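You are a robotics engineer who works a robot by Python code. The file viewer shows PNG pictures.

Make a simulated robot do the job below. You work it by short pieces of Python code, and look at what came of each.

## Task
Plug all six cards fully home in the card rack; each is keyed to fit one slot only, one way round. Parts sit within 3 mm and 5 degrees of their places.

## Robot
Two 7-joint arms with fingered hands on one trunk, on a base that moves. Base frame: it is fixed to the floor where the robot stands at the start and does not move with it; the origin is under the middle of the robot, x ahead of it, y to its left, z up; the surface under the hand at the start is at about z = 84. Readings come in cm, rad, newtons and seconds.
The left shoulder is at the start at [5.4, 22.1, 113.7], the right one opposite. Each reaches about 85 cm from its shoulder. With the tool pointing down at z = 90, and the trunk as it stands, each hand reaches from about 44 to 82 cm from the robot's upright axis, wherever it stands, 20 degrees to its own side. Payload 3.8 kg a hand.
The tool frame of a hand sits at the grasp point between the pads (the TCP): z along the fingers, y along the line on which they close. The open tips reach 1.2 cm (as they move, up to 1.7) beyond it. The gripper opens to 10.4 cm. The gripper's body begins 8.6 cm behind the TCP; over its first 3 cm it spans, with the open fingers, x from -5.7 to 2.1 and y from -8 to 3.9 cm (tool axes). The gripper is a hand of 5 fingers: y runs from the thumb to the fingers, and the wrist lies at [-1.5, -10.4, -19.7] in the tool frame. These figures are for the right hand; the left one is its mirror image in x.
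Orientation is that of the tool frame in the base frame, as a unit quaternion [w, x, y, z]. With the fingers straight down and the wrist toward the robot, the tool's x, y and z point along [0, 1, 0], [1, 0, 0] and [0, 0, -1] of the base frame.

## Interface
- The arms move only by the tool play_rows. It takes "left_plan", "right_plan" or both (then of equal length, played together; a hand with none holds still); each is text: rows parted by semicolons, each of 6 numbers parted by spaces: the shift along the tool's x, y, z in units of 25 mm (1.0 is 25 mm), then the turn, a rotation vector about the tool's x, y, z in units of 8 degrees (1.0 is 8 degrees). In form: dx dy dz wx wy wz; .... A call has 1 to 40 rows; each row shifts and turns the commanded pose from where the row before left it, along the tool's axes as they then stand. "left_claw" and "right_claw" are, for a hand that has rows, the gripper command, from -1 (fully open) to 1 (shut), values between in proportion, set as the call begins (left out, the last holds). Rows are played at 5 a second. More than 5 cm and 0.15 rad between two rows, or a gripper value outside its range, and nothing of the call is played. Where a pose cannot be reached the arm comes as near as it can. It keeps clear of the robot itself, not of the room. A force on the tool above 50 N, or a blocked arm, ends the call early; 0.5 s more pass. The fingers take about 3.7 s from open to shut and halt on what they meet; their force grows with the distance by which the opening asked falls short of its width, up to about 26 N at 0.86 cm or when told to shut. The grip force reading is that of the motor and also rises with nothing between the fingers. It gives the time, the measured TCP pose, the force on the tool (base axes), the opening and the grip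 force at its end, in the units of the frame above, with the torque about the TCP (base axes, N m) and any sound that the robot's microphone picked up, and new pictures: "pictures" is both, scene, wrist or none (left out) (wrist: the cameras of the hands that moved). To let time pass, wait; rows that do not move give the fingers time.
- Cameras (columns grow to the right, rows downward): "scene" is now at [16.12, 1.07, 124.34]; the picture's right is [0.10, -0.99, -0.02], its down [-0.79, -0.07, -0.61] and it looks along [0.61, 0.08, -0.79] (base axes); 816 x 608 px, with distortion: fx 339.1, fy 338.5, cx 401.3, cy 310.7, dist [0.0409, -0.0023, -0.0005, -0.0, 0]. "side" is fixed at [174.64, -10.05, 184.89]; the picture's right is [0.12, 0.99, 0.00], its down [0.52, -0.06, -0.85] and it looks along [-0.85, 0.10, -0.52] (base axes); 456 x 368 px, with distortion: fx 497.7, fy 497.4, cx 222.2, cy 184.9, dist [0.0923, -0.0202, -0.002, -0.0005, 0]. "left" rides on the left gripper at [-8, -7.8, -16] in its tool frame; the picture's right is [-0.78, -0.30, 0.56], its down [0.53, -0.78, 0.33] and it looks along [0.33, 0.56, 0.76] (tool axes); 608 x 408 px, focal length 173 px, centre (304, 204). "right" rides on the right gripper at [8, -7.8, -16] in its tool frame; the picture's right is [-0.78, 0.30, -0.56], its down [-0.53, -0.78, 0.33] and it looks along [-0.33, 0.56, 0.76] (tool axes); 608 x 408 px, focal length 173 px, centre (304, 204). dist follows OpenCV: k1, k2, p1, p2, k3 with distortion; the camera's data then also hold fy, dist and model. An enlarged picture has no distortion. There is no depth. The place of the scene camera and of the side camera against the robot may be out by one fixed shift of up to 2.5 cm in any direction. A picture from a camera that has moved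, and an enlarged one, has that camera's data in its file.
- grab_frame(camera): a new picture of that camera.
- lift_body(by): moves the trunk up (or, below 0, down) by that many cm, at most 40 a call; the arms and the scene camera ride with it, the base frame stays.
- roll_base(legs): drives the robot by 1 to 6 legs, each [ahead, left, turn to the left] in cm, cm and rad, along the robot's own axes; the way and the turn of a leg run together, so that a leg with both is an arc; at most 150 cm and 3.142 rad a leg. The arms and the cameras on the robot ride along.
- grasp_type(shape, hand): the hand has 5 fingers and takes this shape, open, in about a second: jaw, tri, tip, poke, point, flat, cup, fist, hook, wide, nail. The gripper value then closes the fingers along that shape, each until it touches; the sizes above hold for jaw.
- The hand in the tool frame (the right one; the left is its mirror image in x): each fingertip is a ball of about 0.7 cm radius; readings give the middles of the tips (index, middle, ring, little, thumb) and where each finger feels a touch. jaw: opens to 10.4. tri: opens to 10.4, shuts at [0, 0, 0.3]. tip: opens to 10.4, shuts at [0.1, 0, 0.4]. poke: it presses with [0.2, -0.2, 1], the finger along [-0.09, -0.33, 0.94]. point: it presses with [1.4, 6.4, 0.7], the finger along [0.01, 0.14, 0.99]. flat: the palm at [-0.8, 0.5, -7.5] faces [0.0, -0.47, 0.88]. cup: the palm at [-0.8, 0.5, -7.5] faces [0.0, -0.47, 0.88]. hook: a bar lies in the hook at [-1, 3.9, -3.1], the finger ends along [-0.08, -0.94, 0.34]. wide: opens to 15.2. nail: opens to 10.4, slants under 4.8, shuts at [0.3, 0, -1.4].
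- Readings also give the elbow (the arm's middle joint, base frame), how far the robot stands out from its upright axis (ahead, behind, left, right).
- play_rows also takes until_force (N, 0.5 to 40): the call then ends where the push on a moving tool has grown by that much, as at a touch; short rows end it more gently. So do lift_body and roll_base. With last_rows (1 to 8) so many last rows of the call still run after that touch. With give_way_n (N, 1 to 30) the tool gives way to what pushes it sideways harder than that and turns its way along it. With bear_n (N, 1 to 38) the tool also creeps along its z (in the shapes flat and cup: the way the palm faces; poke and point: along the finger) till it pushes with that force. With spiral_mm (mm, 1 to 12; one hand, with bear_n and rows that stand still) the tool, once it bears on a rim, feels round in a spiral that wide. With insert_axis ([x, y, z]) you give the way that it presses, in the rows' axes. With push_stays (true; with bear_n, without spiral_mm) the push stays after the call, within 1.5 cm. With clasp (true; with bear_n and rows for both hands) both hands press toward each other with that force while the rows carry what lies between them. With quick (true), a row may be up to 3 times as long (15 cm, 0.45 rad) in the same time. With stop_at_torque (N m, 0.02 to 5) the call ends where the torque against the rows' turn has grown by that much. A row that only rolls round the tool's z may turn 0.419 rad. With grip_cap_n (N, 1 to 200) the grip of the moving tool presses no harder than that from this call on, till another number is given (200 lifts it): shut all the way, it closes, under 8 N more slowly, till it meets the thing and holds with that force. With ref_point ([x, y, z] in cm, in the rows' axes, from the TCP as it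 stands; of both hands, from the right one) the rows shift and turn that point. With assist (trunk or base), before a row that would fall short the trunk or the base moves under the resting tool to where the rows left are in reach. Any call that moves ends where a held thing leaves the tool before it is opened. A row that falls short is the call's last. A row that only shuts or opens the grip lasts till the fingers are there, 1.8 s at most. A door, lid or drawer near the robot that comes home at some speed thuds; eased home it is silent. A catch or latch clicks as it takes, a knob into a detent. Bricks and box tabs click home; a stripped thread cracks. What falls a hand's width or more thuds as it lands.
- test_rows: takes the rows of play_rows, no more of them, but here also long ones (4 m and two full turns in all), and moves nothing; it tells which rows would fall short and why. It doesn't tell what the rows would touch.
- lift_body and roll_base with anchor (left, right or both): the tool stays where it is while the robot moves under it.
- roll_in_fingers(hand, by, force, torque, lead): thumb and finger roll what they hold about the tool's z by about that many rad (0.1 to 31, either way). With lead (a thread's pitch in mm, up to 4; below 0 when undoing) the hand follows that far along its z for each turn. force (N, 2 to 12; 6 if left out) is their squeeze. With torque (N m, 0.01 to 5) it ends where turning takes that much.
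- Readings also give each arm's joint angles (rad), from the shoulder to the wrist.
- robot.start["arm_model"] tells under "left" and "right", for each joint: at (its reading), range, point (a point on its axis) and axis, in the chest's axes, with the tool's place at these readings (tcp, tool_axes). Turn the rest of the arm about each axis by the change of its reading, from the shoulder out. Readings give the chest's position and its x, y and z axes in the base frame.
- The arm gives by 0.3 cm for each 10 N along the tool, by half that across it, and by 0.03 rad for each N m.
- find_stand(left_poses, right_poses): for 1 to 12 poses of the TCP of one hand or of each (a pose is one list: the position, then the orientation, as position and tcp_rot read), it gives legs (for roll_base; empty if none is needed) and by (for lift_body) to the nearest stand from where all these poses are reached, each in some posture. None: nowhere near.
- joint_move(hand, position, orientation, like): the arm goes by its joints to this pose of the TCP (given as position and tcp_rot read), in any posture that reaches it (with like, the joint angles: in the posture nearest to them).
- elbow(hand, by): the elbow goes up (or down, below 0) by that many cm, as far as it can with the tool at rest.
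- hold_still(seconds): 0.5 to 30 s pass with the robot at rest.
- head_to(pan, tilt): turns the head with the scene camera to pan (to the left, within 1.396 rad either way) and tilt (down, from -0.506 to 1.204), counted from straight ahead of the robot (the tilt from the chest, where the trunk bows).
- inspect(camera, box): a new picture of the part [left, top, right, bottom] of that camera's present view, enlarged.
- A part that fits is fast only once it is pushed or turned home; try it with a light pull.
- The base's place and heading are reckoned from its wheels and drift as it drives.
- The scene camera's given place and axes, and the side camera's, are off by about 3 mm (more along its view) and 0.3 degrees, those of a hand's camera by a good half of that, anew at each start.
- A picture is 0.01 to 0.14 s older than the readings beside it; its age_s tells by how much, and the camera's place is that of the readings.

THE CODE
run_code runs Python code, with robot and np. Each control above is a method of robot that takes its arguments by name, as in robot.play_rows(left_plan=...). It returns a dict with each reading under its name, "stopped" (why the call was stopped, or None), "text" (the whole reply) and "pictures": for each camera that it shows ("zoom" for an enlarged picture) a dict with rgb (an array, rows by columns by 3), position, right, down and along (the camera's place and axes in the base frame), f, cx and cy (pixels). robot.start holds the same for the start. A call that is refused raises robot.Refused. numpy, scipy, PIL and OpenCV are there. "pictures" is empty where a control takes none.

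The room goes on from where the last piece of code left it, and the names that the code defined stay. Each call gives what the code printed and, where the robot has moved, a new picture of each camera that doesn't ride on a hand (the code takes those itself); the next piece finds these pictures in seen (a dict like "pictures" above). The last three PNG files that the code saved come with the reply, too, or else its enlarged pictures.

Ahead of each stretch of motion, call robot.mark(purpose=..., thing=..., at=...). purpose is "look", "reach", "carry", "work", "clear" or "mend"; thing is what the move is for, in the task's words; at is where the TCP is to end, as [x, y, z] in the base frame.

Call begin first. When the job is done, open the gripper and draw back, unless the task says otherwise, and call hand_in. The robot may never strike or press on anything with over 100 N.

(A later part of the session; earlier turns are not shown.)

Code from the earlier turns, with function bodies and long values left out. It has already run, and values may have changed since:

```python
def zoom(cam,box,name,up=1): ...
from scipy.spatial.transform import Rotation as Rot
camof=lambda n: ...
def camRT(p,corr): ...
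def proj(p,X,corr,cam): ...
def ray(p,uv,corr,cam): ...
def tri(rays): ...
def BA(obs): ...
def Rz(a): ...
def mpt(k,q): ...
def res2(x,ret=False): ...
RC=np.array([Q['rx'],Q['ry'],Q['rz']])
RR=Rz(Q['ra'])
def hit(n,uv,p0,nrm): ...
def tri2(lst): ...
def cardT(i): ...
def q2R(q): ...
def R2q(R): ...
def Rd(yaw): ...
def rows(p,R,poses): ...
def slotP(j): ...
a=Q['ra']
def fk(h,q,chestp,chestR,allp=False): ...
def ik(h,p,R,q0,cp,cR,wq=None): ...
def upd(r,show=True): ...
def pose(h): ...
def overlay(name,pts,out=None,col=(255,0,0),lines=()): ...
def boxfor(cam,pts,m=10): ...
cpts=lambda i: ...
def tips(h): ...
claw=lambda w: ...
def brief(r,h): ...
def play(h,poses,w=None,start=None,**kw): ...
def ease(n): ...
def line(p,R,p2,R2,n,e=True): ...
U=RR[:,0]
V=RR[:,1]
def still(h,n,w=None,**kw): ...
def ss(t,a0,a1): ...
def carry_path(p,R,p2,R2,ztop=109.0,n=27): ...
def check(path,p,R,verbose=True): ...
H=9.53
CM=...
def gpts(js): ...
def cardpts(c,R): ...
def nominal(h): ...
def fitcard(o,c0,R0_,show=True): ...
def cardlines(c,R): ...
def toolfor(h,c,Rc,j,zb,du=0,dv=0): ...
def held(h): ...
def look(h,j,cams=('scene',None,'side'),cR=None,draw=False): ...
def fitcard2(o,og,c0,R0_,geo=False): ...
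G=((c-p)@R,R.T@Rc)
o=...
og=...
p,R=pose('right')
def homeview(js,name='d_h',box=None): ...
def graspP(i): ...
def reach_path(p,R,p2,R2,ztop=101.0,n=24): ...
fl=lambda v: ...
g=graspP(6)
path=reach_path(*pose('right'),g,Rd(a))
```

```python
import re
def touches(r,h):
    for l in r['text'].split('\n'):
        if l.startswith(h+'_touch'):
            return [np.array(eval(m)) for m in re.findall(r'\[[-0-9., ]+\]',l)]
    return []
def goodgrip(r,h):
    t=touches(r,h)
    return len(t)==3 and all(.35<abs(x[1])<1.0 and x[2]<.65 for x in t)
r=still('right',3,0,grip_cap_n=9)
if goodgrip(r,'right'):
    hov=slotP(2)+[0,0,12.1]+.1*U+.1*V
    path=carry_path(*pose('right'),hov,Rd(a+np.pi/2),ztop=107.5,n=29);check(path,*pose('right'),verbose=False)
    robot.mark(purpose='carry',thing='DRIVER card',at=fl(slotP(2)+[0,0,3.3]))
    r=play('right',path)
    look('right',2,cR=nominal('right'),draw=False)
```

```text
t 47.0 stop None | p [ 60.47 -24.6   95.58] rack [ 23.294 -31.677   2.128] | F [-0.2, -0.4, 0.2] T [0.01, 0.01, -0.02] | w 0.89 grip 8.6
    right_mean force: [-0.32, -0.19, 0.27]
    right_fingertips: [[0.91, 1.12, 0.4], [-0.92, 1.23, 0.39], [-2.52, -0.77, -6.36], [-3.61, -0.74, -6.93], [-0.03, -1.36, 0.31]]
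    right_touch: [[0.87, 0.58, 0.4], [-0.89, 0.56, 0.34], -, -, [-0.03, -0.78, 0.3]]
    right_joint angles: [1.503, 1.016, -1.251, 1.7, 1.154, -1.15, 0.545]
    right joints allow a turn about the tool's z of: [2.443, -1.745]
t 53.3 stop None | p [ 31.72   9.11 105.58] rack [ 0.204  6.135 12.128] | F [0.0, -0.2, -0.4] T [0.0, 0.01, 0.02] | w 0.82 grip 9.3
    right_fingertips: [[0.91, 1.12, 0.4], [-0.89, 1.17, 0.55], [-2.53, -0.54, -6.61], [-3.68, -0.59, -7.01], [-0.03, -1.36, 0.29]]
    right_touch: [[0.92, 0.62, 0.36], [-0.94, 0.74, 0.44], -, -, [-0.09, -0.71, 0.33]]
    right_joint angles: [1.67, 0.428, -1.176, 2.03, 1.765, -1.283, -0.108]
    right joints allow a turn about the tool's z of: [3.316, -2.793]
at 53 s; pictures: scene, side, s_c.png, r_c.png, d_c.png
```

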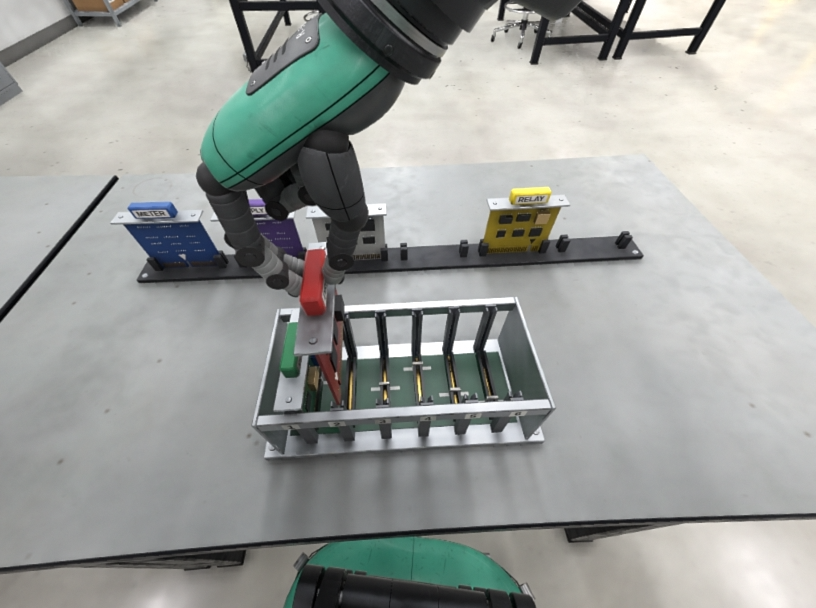

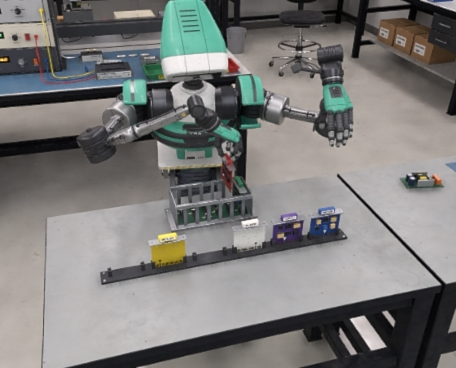

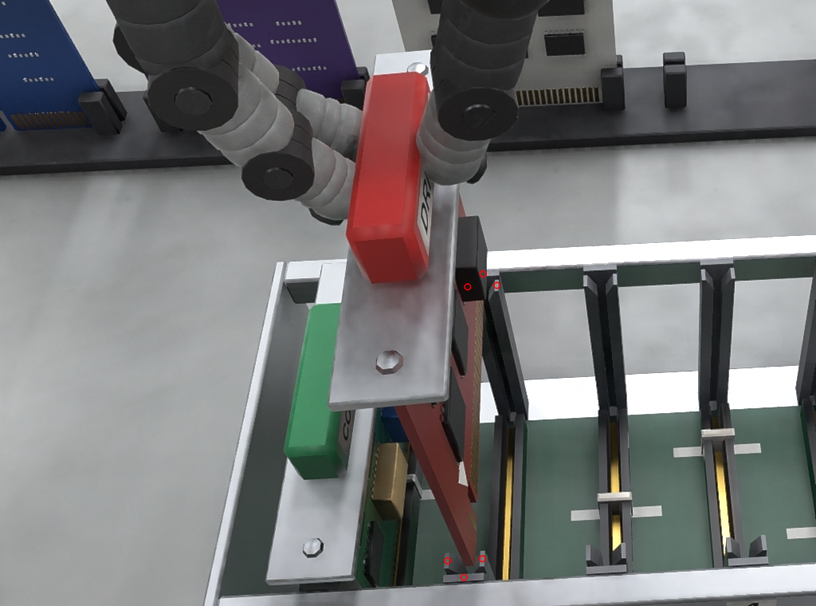

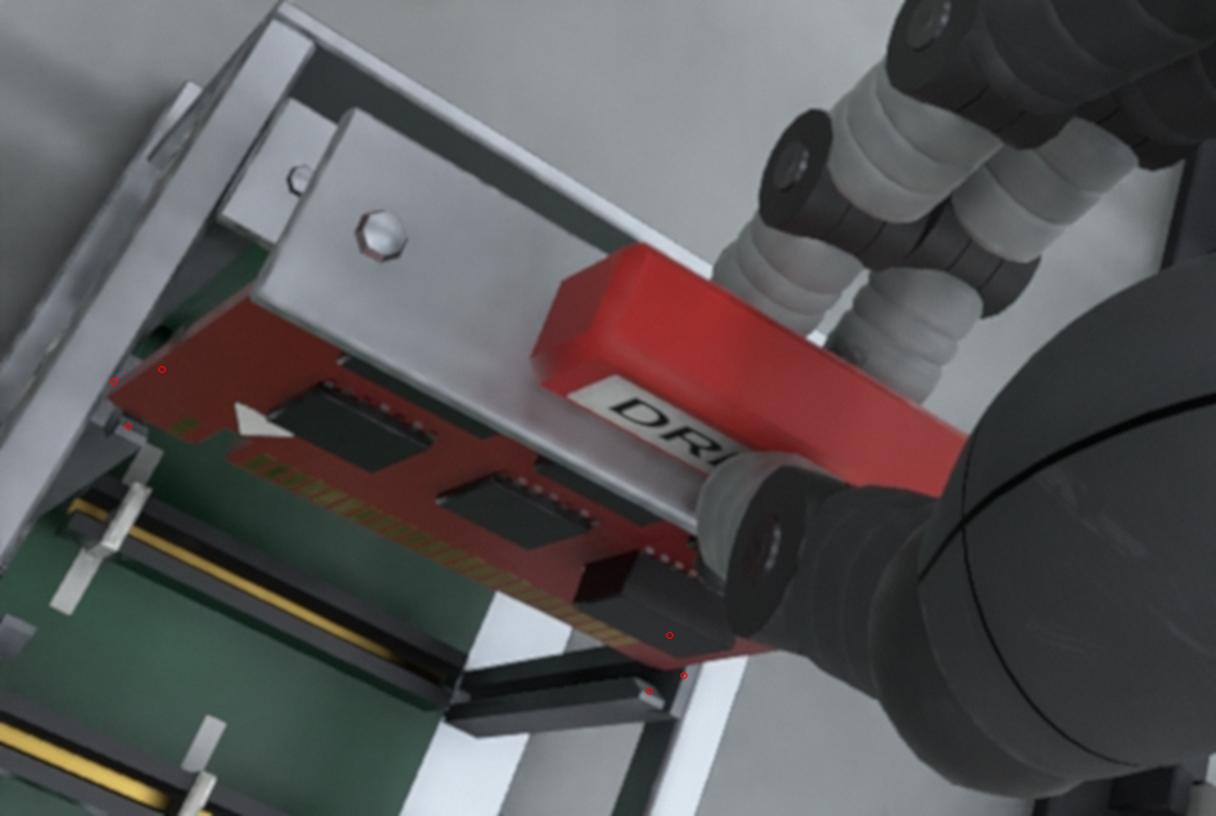

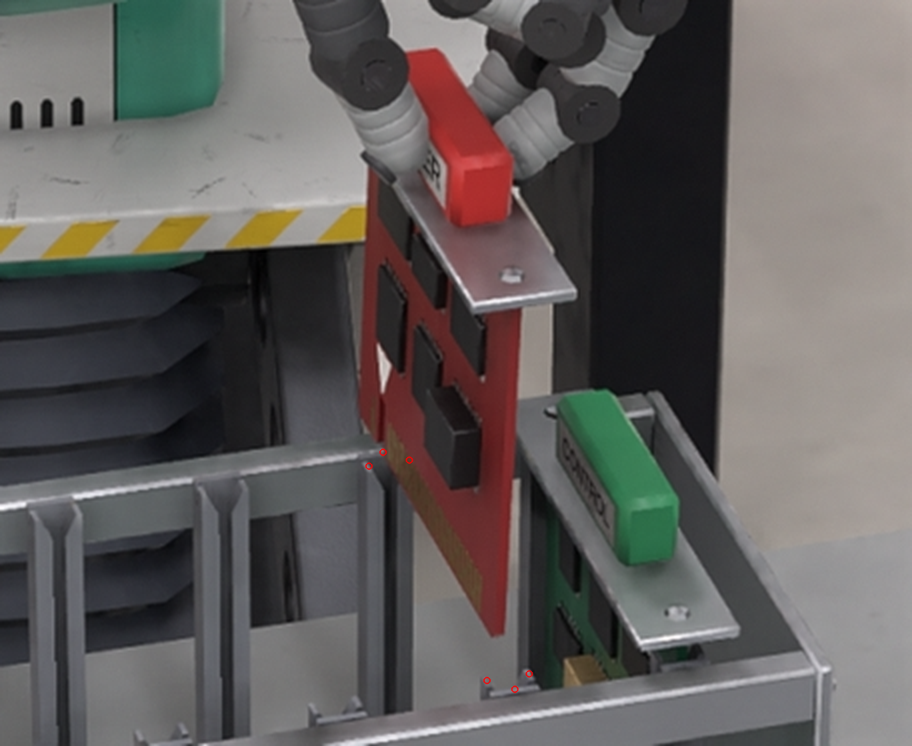

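```python
for k in list(CM):
    if k[0]=='u': CM[k]=(CM[k][0],CM[k][1],-H+.38)
o={'r_c':{'sN':(381,235),'pNL':(355,109),'pNR':(254,295),'uNR':(109,398),'uFR':(672,668)},
   's_c':{'sN':(389,361),'sF':(418,68),'pNL':(329,403),'pNR':(446,397),'pFL':(377,54),'uNL':(465,566),'uNR':(475,566)},
   'd_c':{'sF':(512,274),'pFL':(575,290),'pFR':(471,301),'uFR':(493,636),'uFL':(503,634),'uNR':(360,408)}}
og={'r_c':{'gF2R':(649,692),'gN2R':(130,428)},'s_c':{'gN2B':(464,577),'gN3B':(606,569),'gF3B':(600,267),'gF4B':(716,261)},'d_c':{'gF2B':(513,691),'gF2L':(529,676),'gF2R':(486,682)}}
c,Rc=fitcard2(o,og,*nominal('right'))
def intool(h,c,Rc):
    global G
    p,R=pose(h);G=((c-p)@R,R.T@Rc);print('in tool',G[0],np.degrees(Rot.from_matrix(nominal(h)[1].T@Rc).as_rotvec()))
intool('right',c,Rc)
p,R=pose('right')
print('mid DIP rel card',(hit('d_c',(589,115),p+R@[-1.7,0,0],R[:,0])-c)@Rc, 'PIP',(hit('d_c',(648,3),p+R@[-2,0,0],R[:,0])-c)@Rc)
```

```text
rms 1.6 [(('r_c', 'pNL'), array([-3.2,  0.6])), (('r_c', 'pNR'), array([ 2.2, -3.5])), (('r_c', 'uFR'), array([-5.7, -0.9])), (('s_c', 'pNR'), array([-1. , -2.9])), (('s_c', 'uNR'), array([-0. , -3.2])), (('d_c', 'pFL'), array([-2.5,  0.2])), (('d_c', 'pFR'), array([0.5, 3.3]))] geo [0. 0.]
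r_c [-0.023 -0.098  0.027] [-0.079 -0.029 -0.03 ]
s_c [ 0.051 -0.013 -0.016] [-0.014 -0.007  0.027]
d_c [-0.025 -0.002  0.021] [ 0.004 -0.    -0.003]
plate [-0.229  5.997 10.269] rot deg [-1.394  1.656  1.756]
bottom N [-5.496  5.609  0.892] F [4.495 5.912 0.6  ]
in tool [ 0.44  -0.14   1.858] [-1.375  1.882  1.976]
mid DIP rel card [2.158 2.595 2.295] PIP [2.408 3.741 5.083]
at 53 s; pictures: none, as the robot has not moved
```

```python
def feed(h,j,c,Rc):
    p,R=pose(h);p2,R2=toolfor(h,c,Rc,j,0.4)
    r=play(h,line(p,R,p2,R2,3)+line(p2,R2,p2-[0,0,2.2],R2,5,e=False),until_force=5)
    look(h,j,draw=True);return r
r=feed('right',2,c,Rc)
```

```text
t 55.3 stop None | p [ 31.98   9.1  102.94] rack [0.459 6.085 9.488] | F [0.2, 0.0, -0.6] T [0.0, -0.01, 0.0] | w 0.84 grip 9.2
    right_fingertips: [[0.91, 1.12, 0.4], [-0.8, 1.19, 0.45], [-2.53, -0.54, -6.61], [-3.68, -0.59, -7.01], [-0.03, -1.36, 0.29]]
    right_touch: [[0.88, 0.61, 0.42], [-0.84, 0.81, 0.37], -, -, [-0.13, -0.79, 0.31]]
    right_joint angles: [1.621, 0.466, -1.213, 2.091, 1.669, -1.218, -0.086]
    right joints allow a turn about the tool's z of: [3.142, -2.967]
at 55 s; pictures: scene, side, s_c.png, r_c.png, d_c.png
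```

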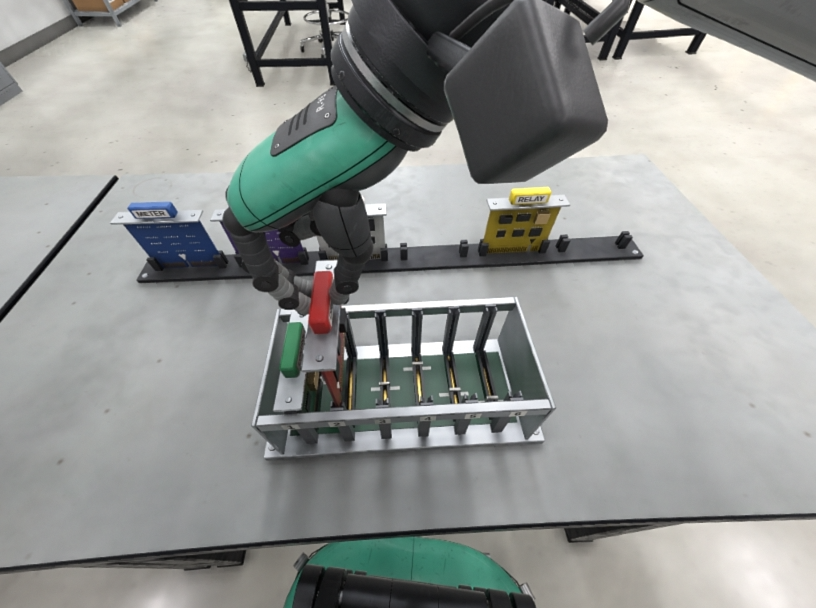

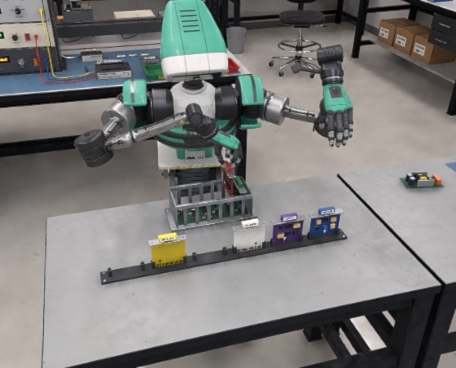

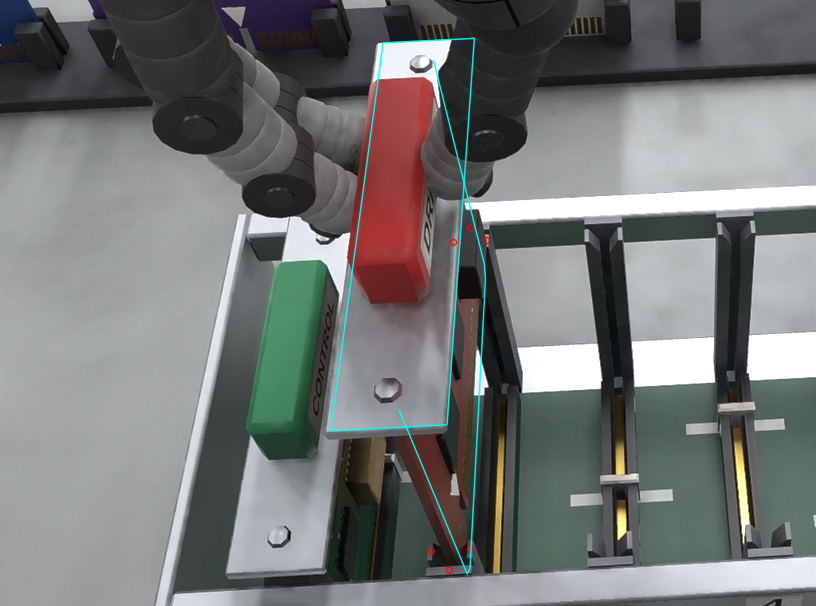

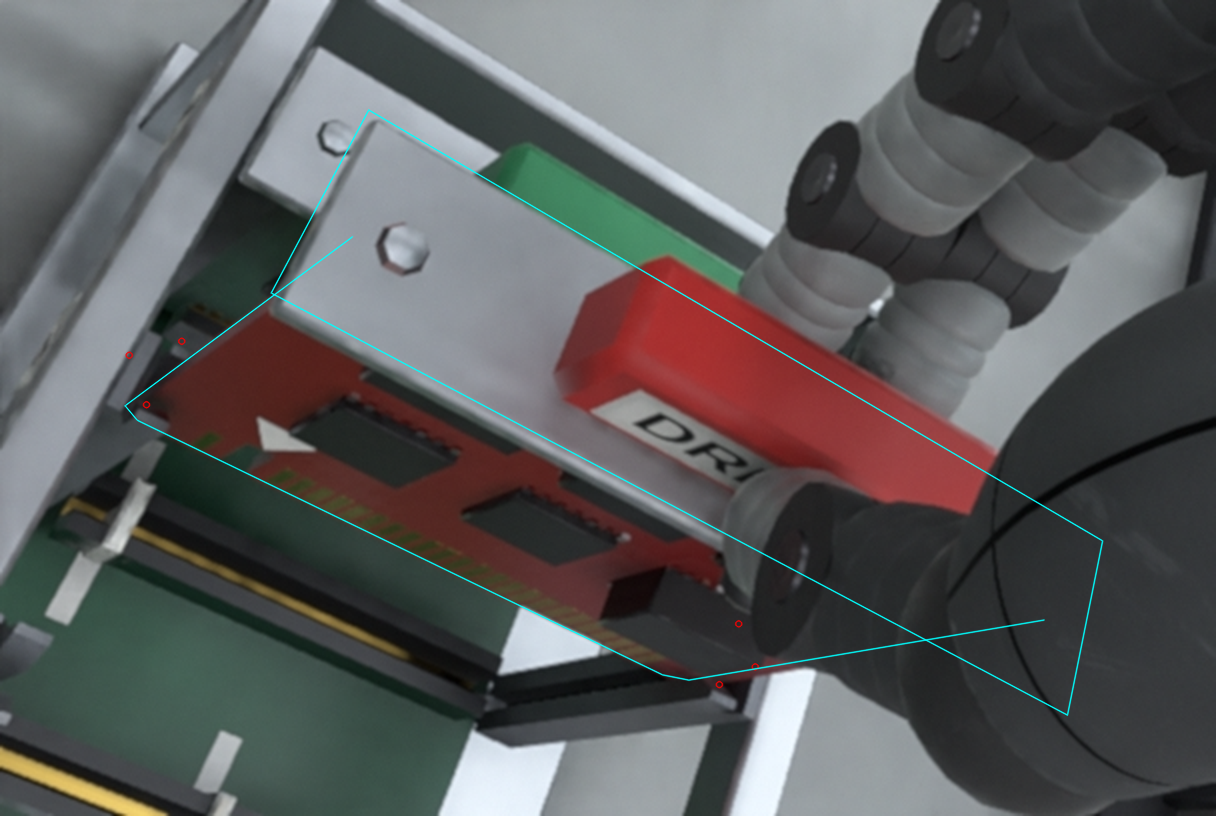

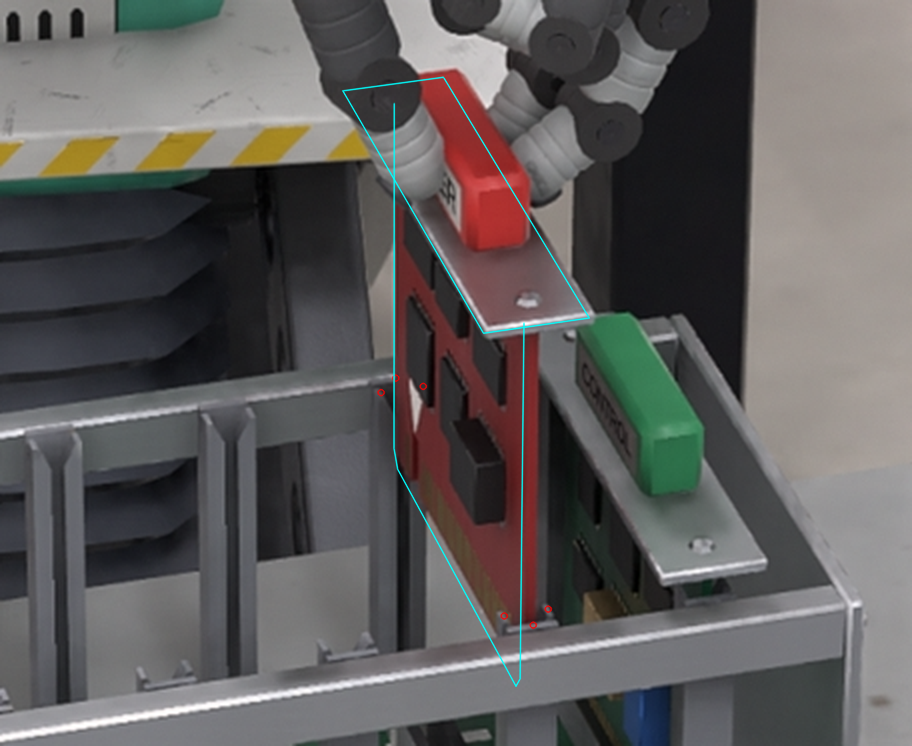

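```python
def slide(h,j,lean=0,zplate=1.6):
    p,R=pose(h);c,Rc=held(h)
    dz=(c-RC)[2]-zplate;piv=np.array([0,-.1,.35]);n=13;path=[]
    for t in np.arange(1,n+1)/n:
        R2=Rot.from_rotvec(U*np.radians(lean)*ss(t,.1,.9)).as_matrix()@R
        path.append((p+R@piv-R2@piv-[0,0,dz*t],R2))
    return play(h,path,until_force=9)
robot.mark(purpose='work',thing='DRIVER card',at=fl(slotP(2)+[0,0,2.7]))
r=slide('right',2,lean=7)
look('right',2,cR=(slotP(2)+[0,0,1.6],RR),draw=True)
```

```text
t 58.3 stop None | p [31.79  9.09 97.22] rack [0.27  6.105 3.768] | F [0.0, -0.9, 5.8] T [-0.1, -0.01, 0.0] | w 0.82 grip 9.1
    right_fingertips: [[0.92, 1.18, 0.44], [-0.8, 1.19, 0.45], [-2.53, -0.54, -6.61], [-3.68, -0.59, -7.01], [-0.05, -1.08, 0.35]]
    right_touch: [[0.83, 0.66, 0.38], [-0.92, 0.8, 0.29], -, -, [-0.08, -0.62, 0.37]]
    right_joint angles: [1.457, 0.581, -1.281, 2.173, 1.559, -1.025, -0.173]
    right joints allow a turn about the tool's z of: [2.793, -3.142]
at 58 s; pictures: scene, side, s_c.png, r_c.png, d_c.png
```

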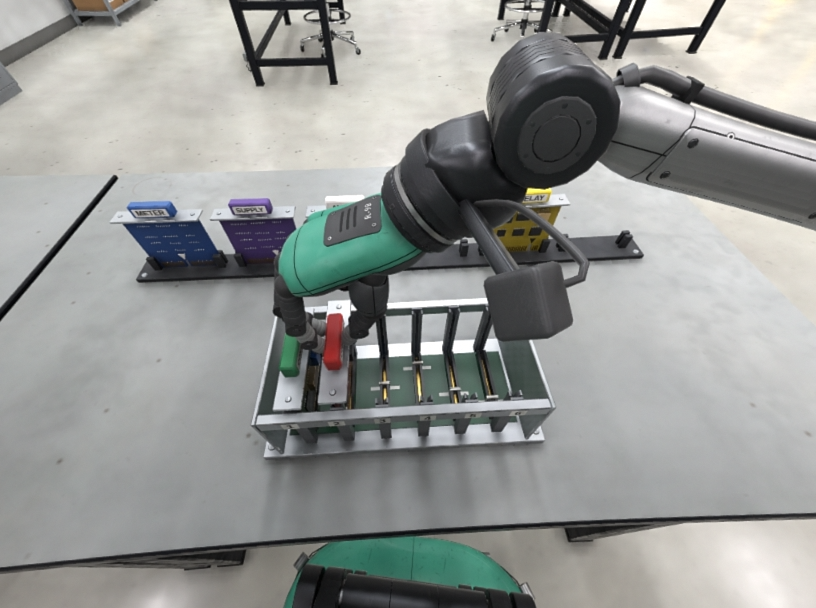

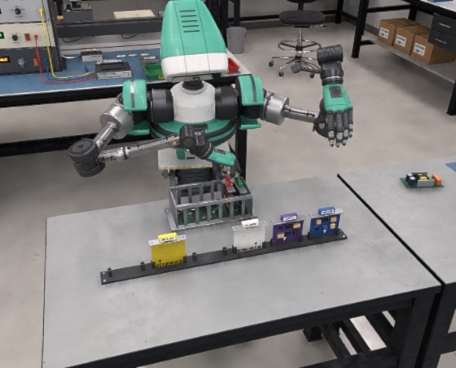

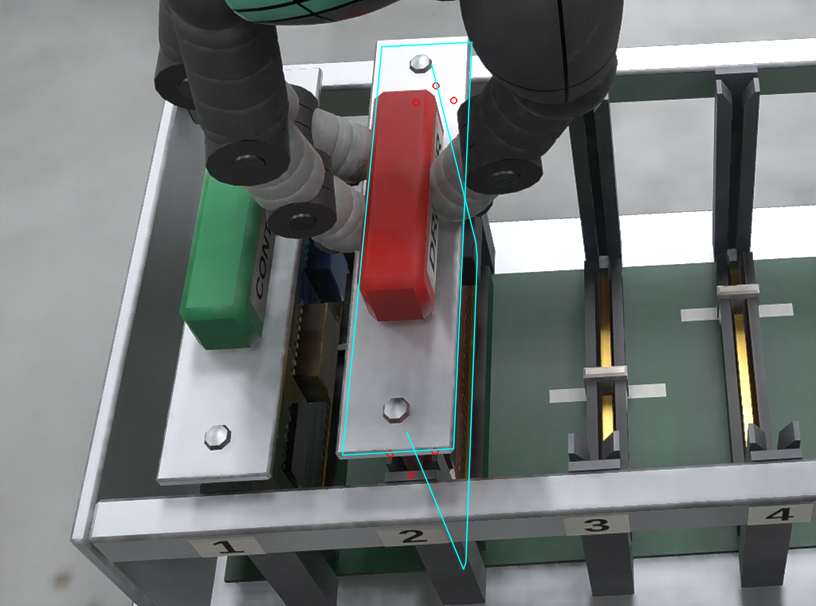

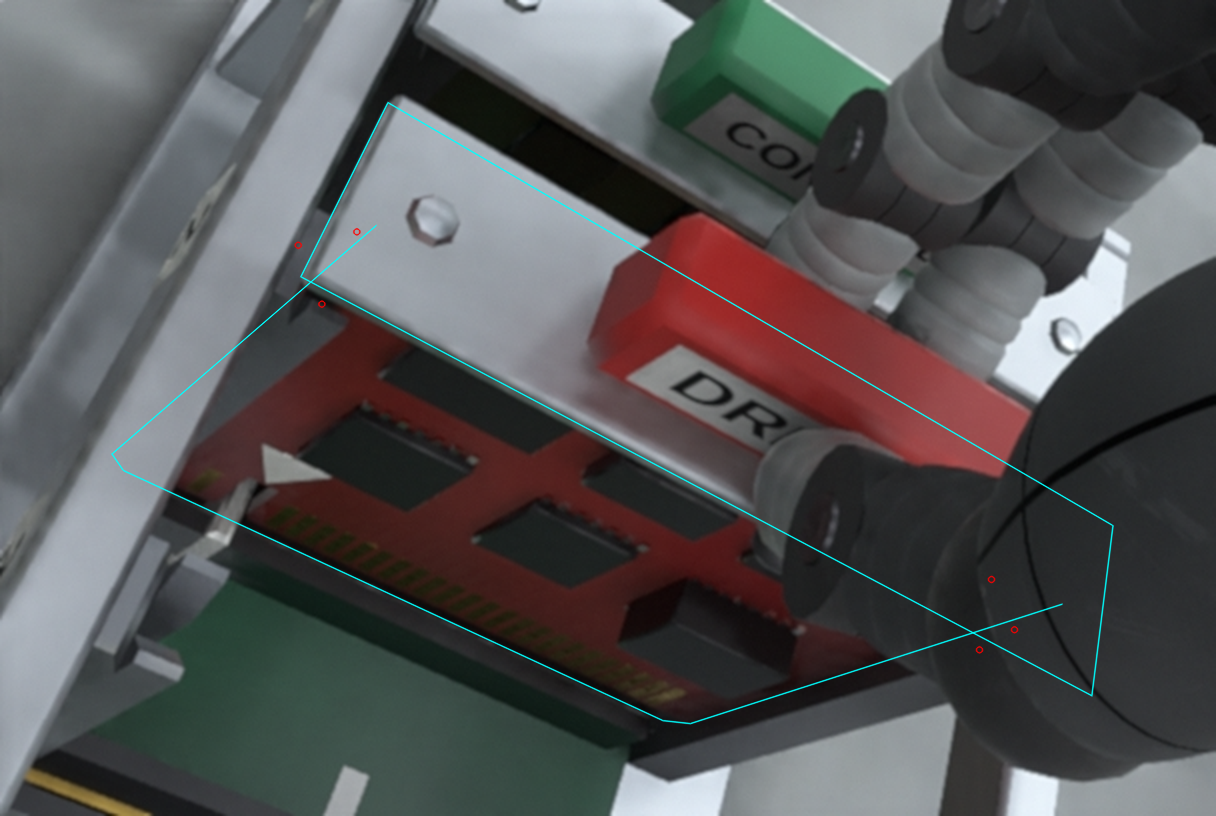

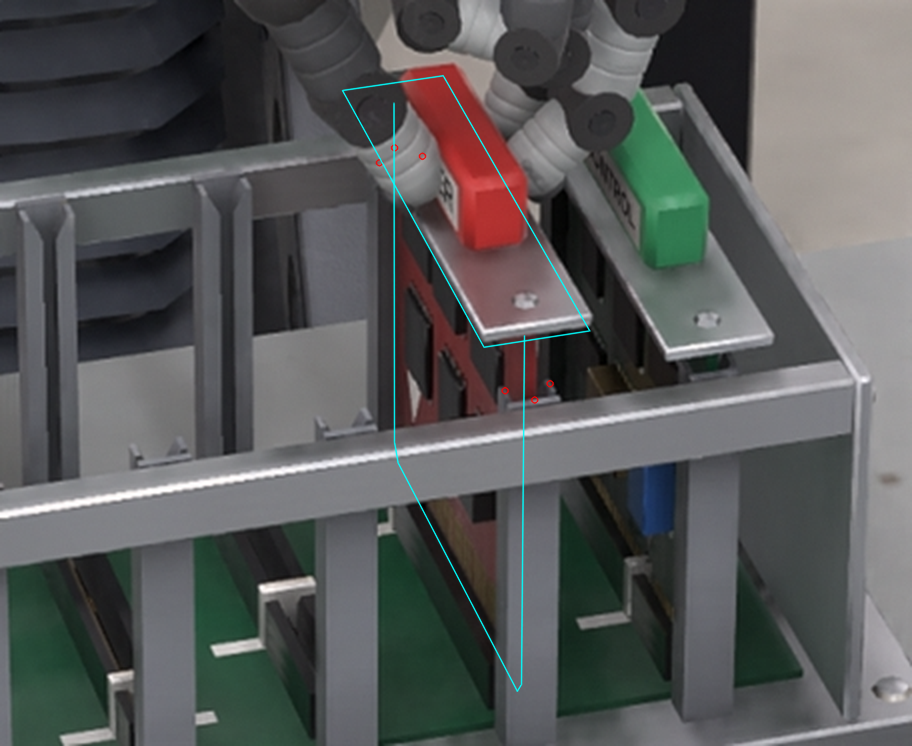

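```python
def press(h,d=1.9):
    p,R=pose(h)
    return play(h,[(p,R)]*2+line(p,R,p-[0,0,d],R,8,e=False),w=0,grip_cap_n=200,until_force=25)
r=press('right')
homeview([1,2])
look('right',2,cams=(None,),cR=(slotP(2)+[0,0,.83],RR))
```

```text
t 60.9 stop None | p [31.78  9.02 95.97] rack [0.249 6.037 2.518] | F [1.2, -3.9, 21.6] T [-0.07, 0.02, -0.07] | w 0.83 grip 26.7
    right_fingertips: [[0.74, 1.16, 0.44], [-0.88, 1.14, 0.38], [-2.53, -0.54, -6.61], [-3.68, -0.59, -7.01], [-0.13, -1.05, 0.19]]
    right_touch: [[0.64, 0.73, 0.41], [-0.95, 0.86, 0.34], -, -, [-0.08, -0.74, 0.28]]
    right_joint angles: [1.431, 0.586, -1.299, 2.176, 1.527, -1.004, -0.185]
    right joints allow a turn about the tool's z of: [2.618, -3.142]
    heard: snap
at 61 s; pictures: scene, side, d_h.png, r_c.png
```

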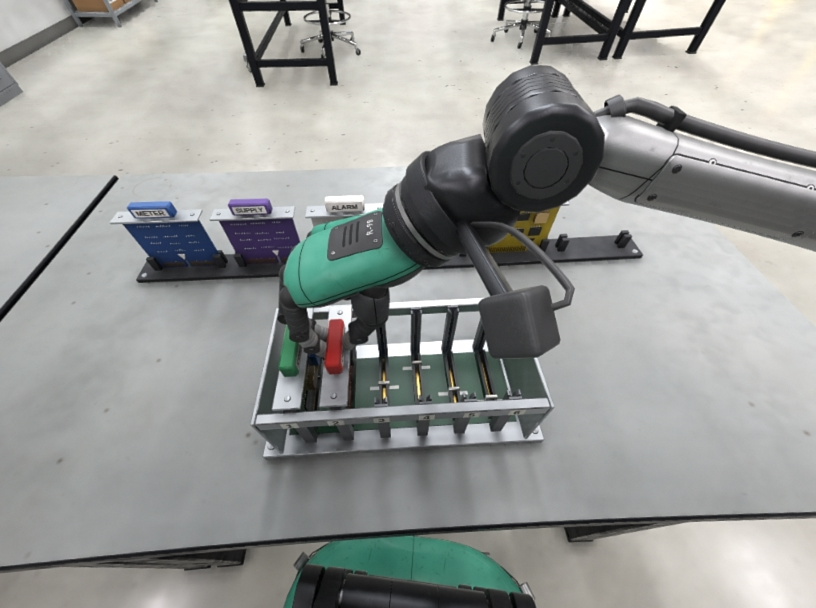

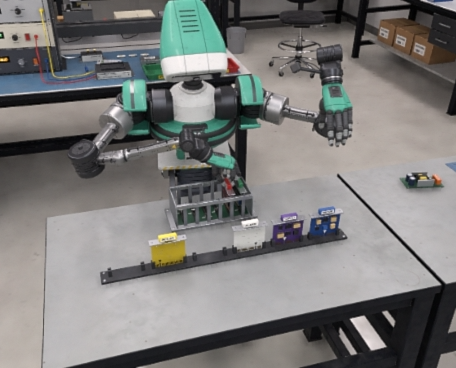

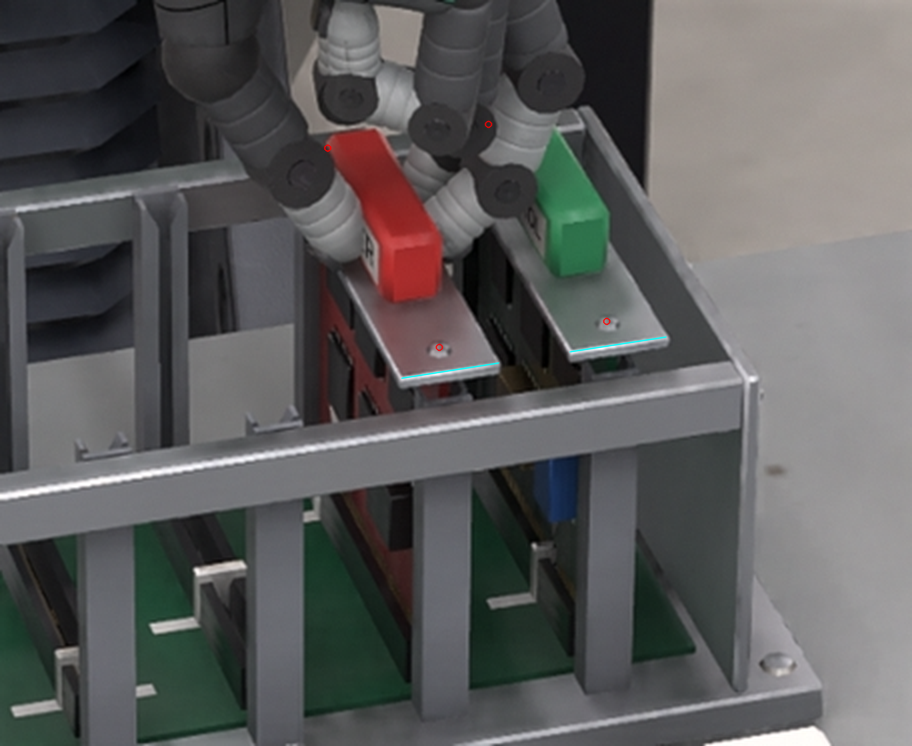

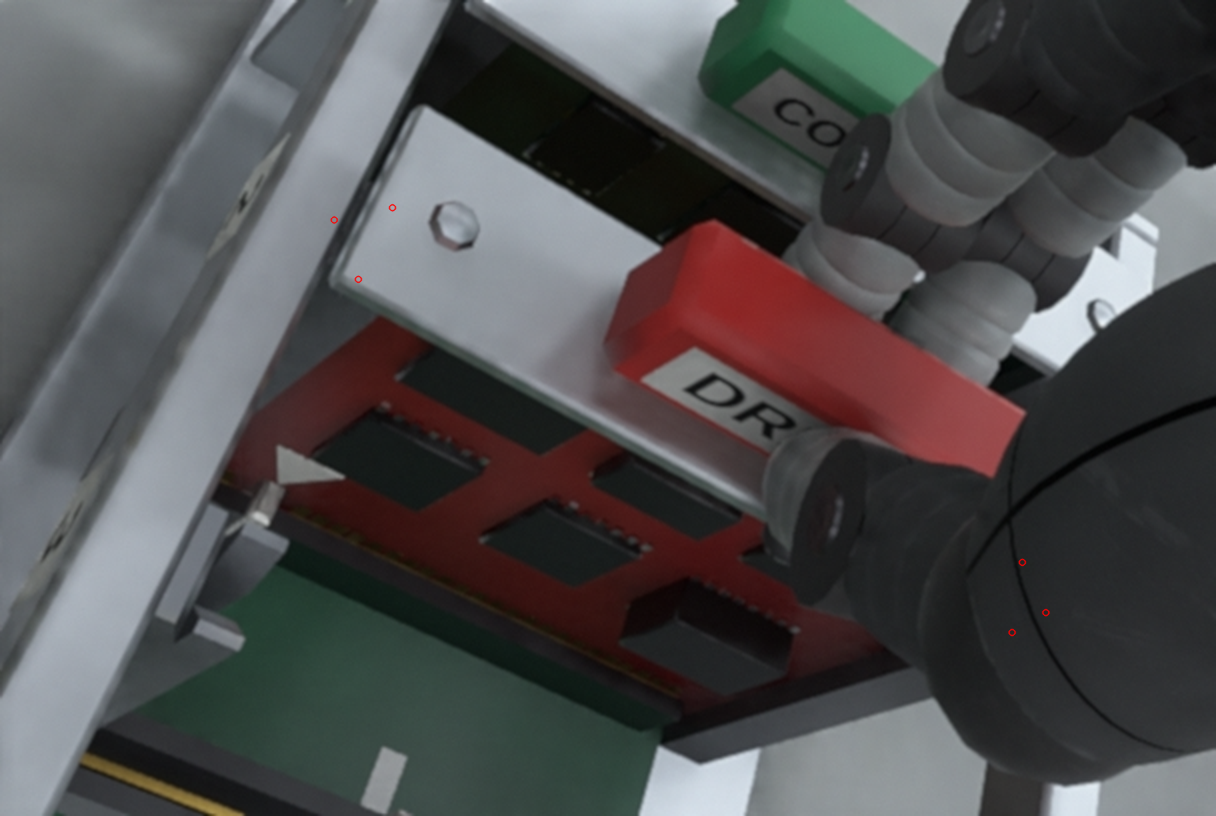

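```python
def pull(h,d=1.25):
    p,R=pose(h);return play(h,line(p,R,p+[0,0,d],R,4))
r=pull('right')
homeview([1,2])
```

```text
t 61.8 stop None | p [31.83  9.03 96.07] rack [0.3   6.039 2.618] | F [0.1, -2.8, -2.1] T [-0.06, 0.02, 0.02] | w 0.76 grip 25.5
    right_fingertips: [[0.74, 1.16, 0.44], [-0.88, 1.14, 0.38], [-2.53, -0.54, -6.61], [-3.68, -0.59, -7.01], [-0.13, -1.05, 0.19]]
    right_touch: [[0.73, 0.66, 0.36], [-0.95, 0.84, 0.42], -, -, [-0.12, -0.7, 0.36]]
    right_joint angles: [1.438, 0.583, -1.293, 2.173, 1.538, -1.019, -0.18]
    right joints allow a turn about the tool's z of: [2.793, -3.142]
at 62 s; pictures: scene, side, d_h.png
```

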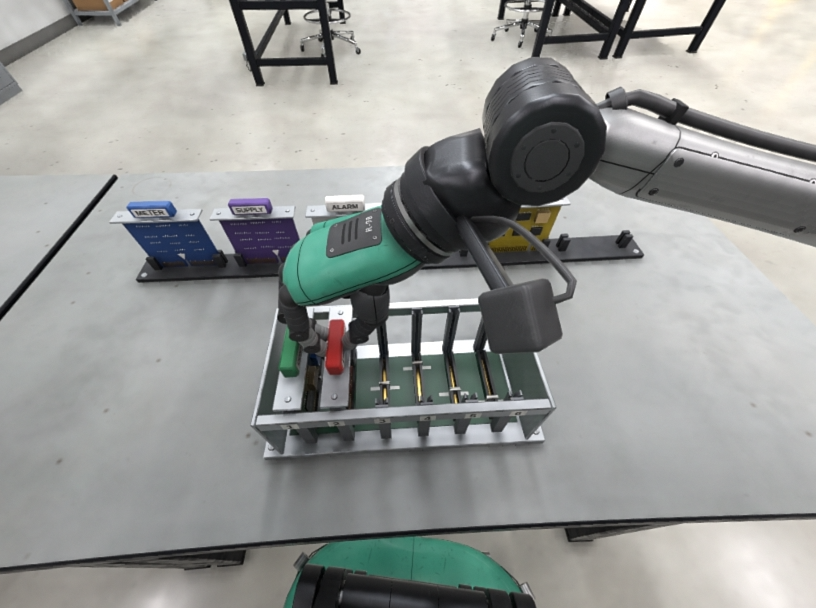

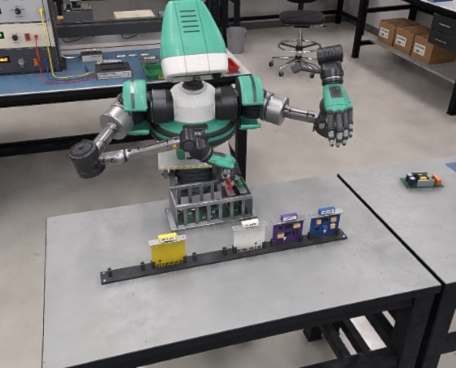

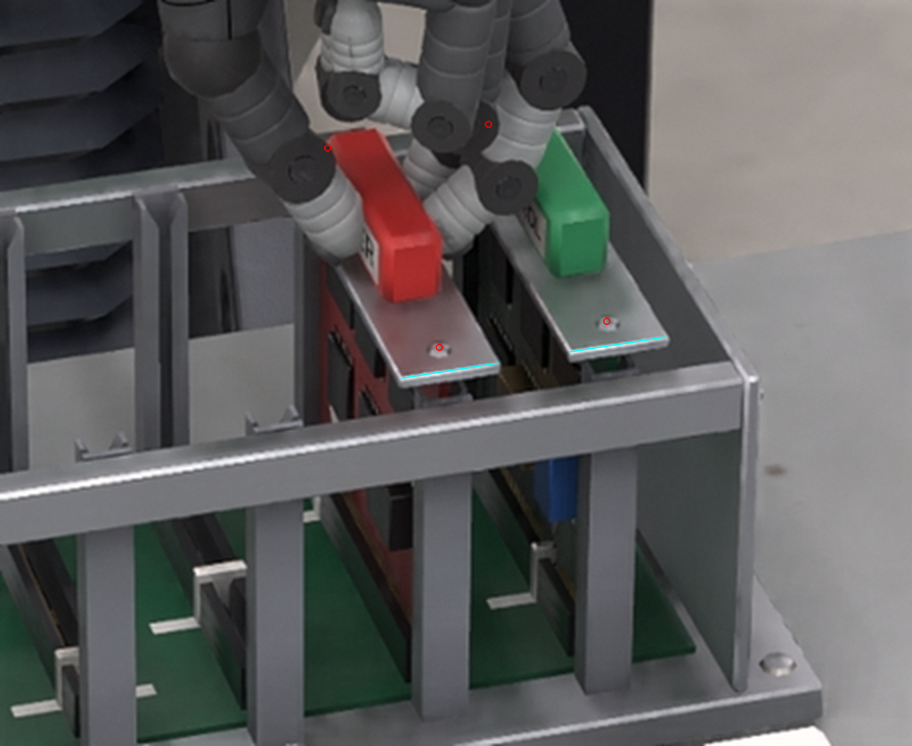

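```python
def fetch(h,i,j,name,n_reach=22,n_carry=26,ztop=107.5,off=(.25,.1),path=None):
    sg=1 if h=='right' else -1
    g=graspP(i)
    path=path or reach_path(*pose(h),g,Rd(a),n=n_reach);check(path,*pose(h),verbose=False)
    robot.mark(purpose='reach',thing=name+' card',at=fl(g))
    r=play(h,path,w=2.5)
    e=(pose(h)[0]-g)@RR;print('err',e,np.degrees(Rot.from_matrix(pose(h)[1]@Rd(a).T).as_rotvec()))
    if r['stopped'] or np.abs(e[:2]).max()>.3 or abs(e[2])>.15 or touches(r,h): print('CHECK');return
    carry(h,j,name,n_carry,ztop,off)
def carry(h,j,name,n_carry=26,ztop=107.5,off=(.25,.1)):
    sg=1 if h=='right' else -1
    r=still(h,3,0,grip_cap_n=9)
    if not goodgrip(r,h): print('CHECK GRIP');return
    hov=slotP(j)+[0,0,12.1]+off[0]*U+sg*off[1]*V
    path=carry_path(*pose(h),hov,Rd(a+sg*np.pi/2),ztop=ztop,n=n_carry);check(path,*pose(h),verbose=False)
    robot.mark(purpose='carry',thing=name+' card',at=fl(slotP(j)+[0,0,3.5]))
    r=play(h,path)
    look(h,j,cR=nominal(h))
check(reach_path(*pose('right'),graspP(5),Rd(a),n=24),*pose('right'),verbose=False)
robot.mark(purpose='clear',thing='DRIVER card',at=fl(pose('right')[0]))
r=still('right',1,1.6)
if not touches(r,'right'): fetch('right',5,4,'RELAY',n_reach=24)
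else: homeview([1,2])
```

```text
t 62.9 stop None | p [31.86  9.14 96.23] rack [0.347 6.143 2.778] | F [-0.2, 0.4, 0.0] T [0.0, -0.04, 0.0] | w 1.76 grip 0.0
    right_mean force: [0.14, -1.23, -1.17]
    right_fingertips: [[0.71, 1.51, 0.45], [-0.97, 1.49, 0.38], [-2.53, -0.54, -6.61], [-3.68, -0.59, -7.01], [-0.12, -1.62, 0.22]]
    right_joint angles: [1.438, 0.581, -1.292, 2.173, 1.538, -1.018, -0.18]
    right joints allow a turn about the tool's z of: [2.793, -3.142]
t 68.1 stop None | p [ 58.5  -12.09  95.48] rack [ 23.316 -19.013   2.028] | F [-0.3, 0.0, 0.5] T [0.0, 0.04, -0.01] | w 2.34 grip 0.1
    right_fingertips: [[0.93, 1.83, 0.33], [-0.88, 1.91, 0.41], [-2.46, -0.69, -5.43], [-3.61, -0.89, -6.23], [0.03, -2.16, 0.31]]
    right_joint angles: [1.56, 0.784, -1.333, 1.782, 1.009, -1.279, 0.859]
    right joints allow a turn about the tool's z of: [2.443, -2.269]
err [ 0.056  0.032 -0.098] [-0.187  0.311 -0.041]
t 69.8 stop None | p [ 58.5  -12.1   95.49] rack [ 23.314 -19.023   2.038] | F [-0.8, -0.1, 0.1] T [0.02, -0.01, -0.02] | w 0.79 grip 8.8
    right_mean force: [0.37, -0.11, 0.1]
    right_fingertips: [[0.89, 1.01, 0.46], [-0.81, 0.97, 0.39], [-2.35, -0.73, -6.3], [-3.57, -0.86, -6.84], [0.0, -1.42, 0.27]]
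    right_touch: [[0.92, 0.47, 0.51], [-0.85, 0.5, 0.44], -, -, [0.02, -0.88, 0.26]]
    right_joint angles: [1.56, 0.784, -1.333, 1.784, 1.009, -1.279, 0.86]
    right joints allow a turn about the tool's z of: [2.443, -2.269]
t 75.4 stop None | p [ 32.94   1.11 105.32] rack [ 0.15  -1.957 11.868] | F [0.2, 0.6, -1.0] T [0.0, -0.01, 0.0] | w 0.78 grip 9.2
    right_fingertips: [[0.89, 1.01, 0.46], [-0.81, 0.97, 0.39], [-2.51, -0.42, -6.58], [-3.73, -0.62, -7.02], [0.0, -1.42, 0.27]]
    right_touch: [[0.91, 0.55, 0.57], [-0.97, 0.51, 0.42], -, -, [0.03, -0.91, 0.31]]
    right_joint angles: [1.595, 0.689, -1.08, 2.136, 1.881, -1.337, -0.264]
    right joints allow a turn about the tool's z of: [3.665, -2.793]
at 75 s; pictures: scene, side, s_c.png, r_c.png, d_c.png
```

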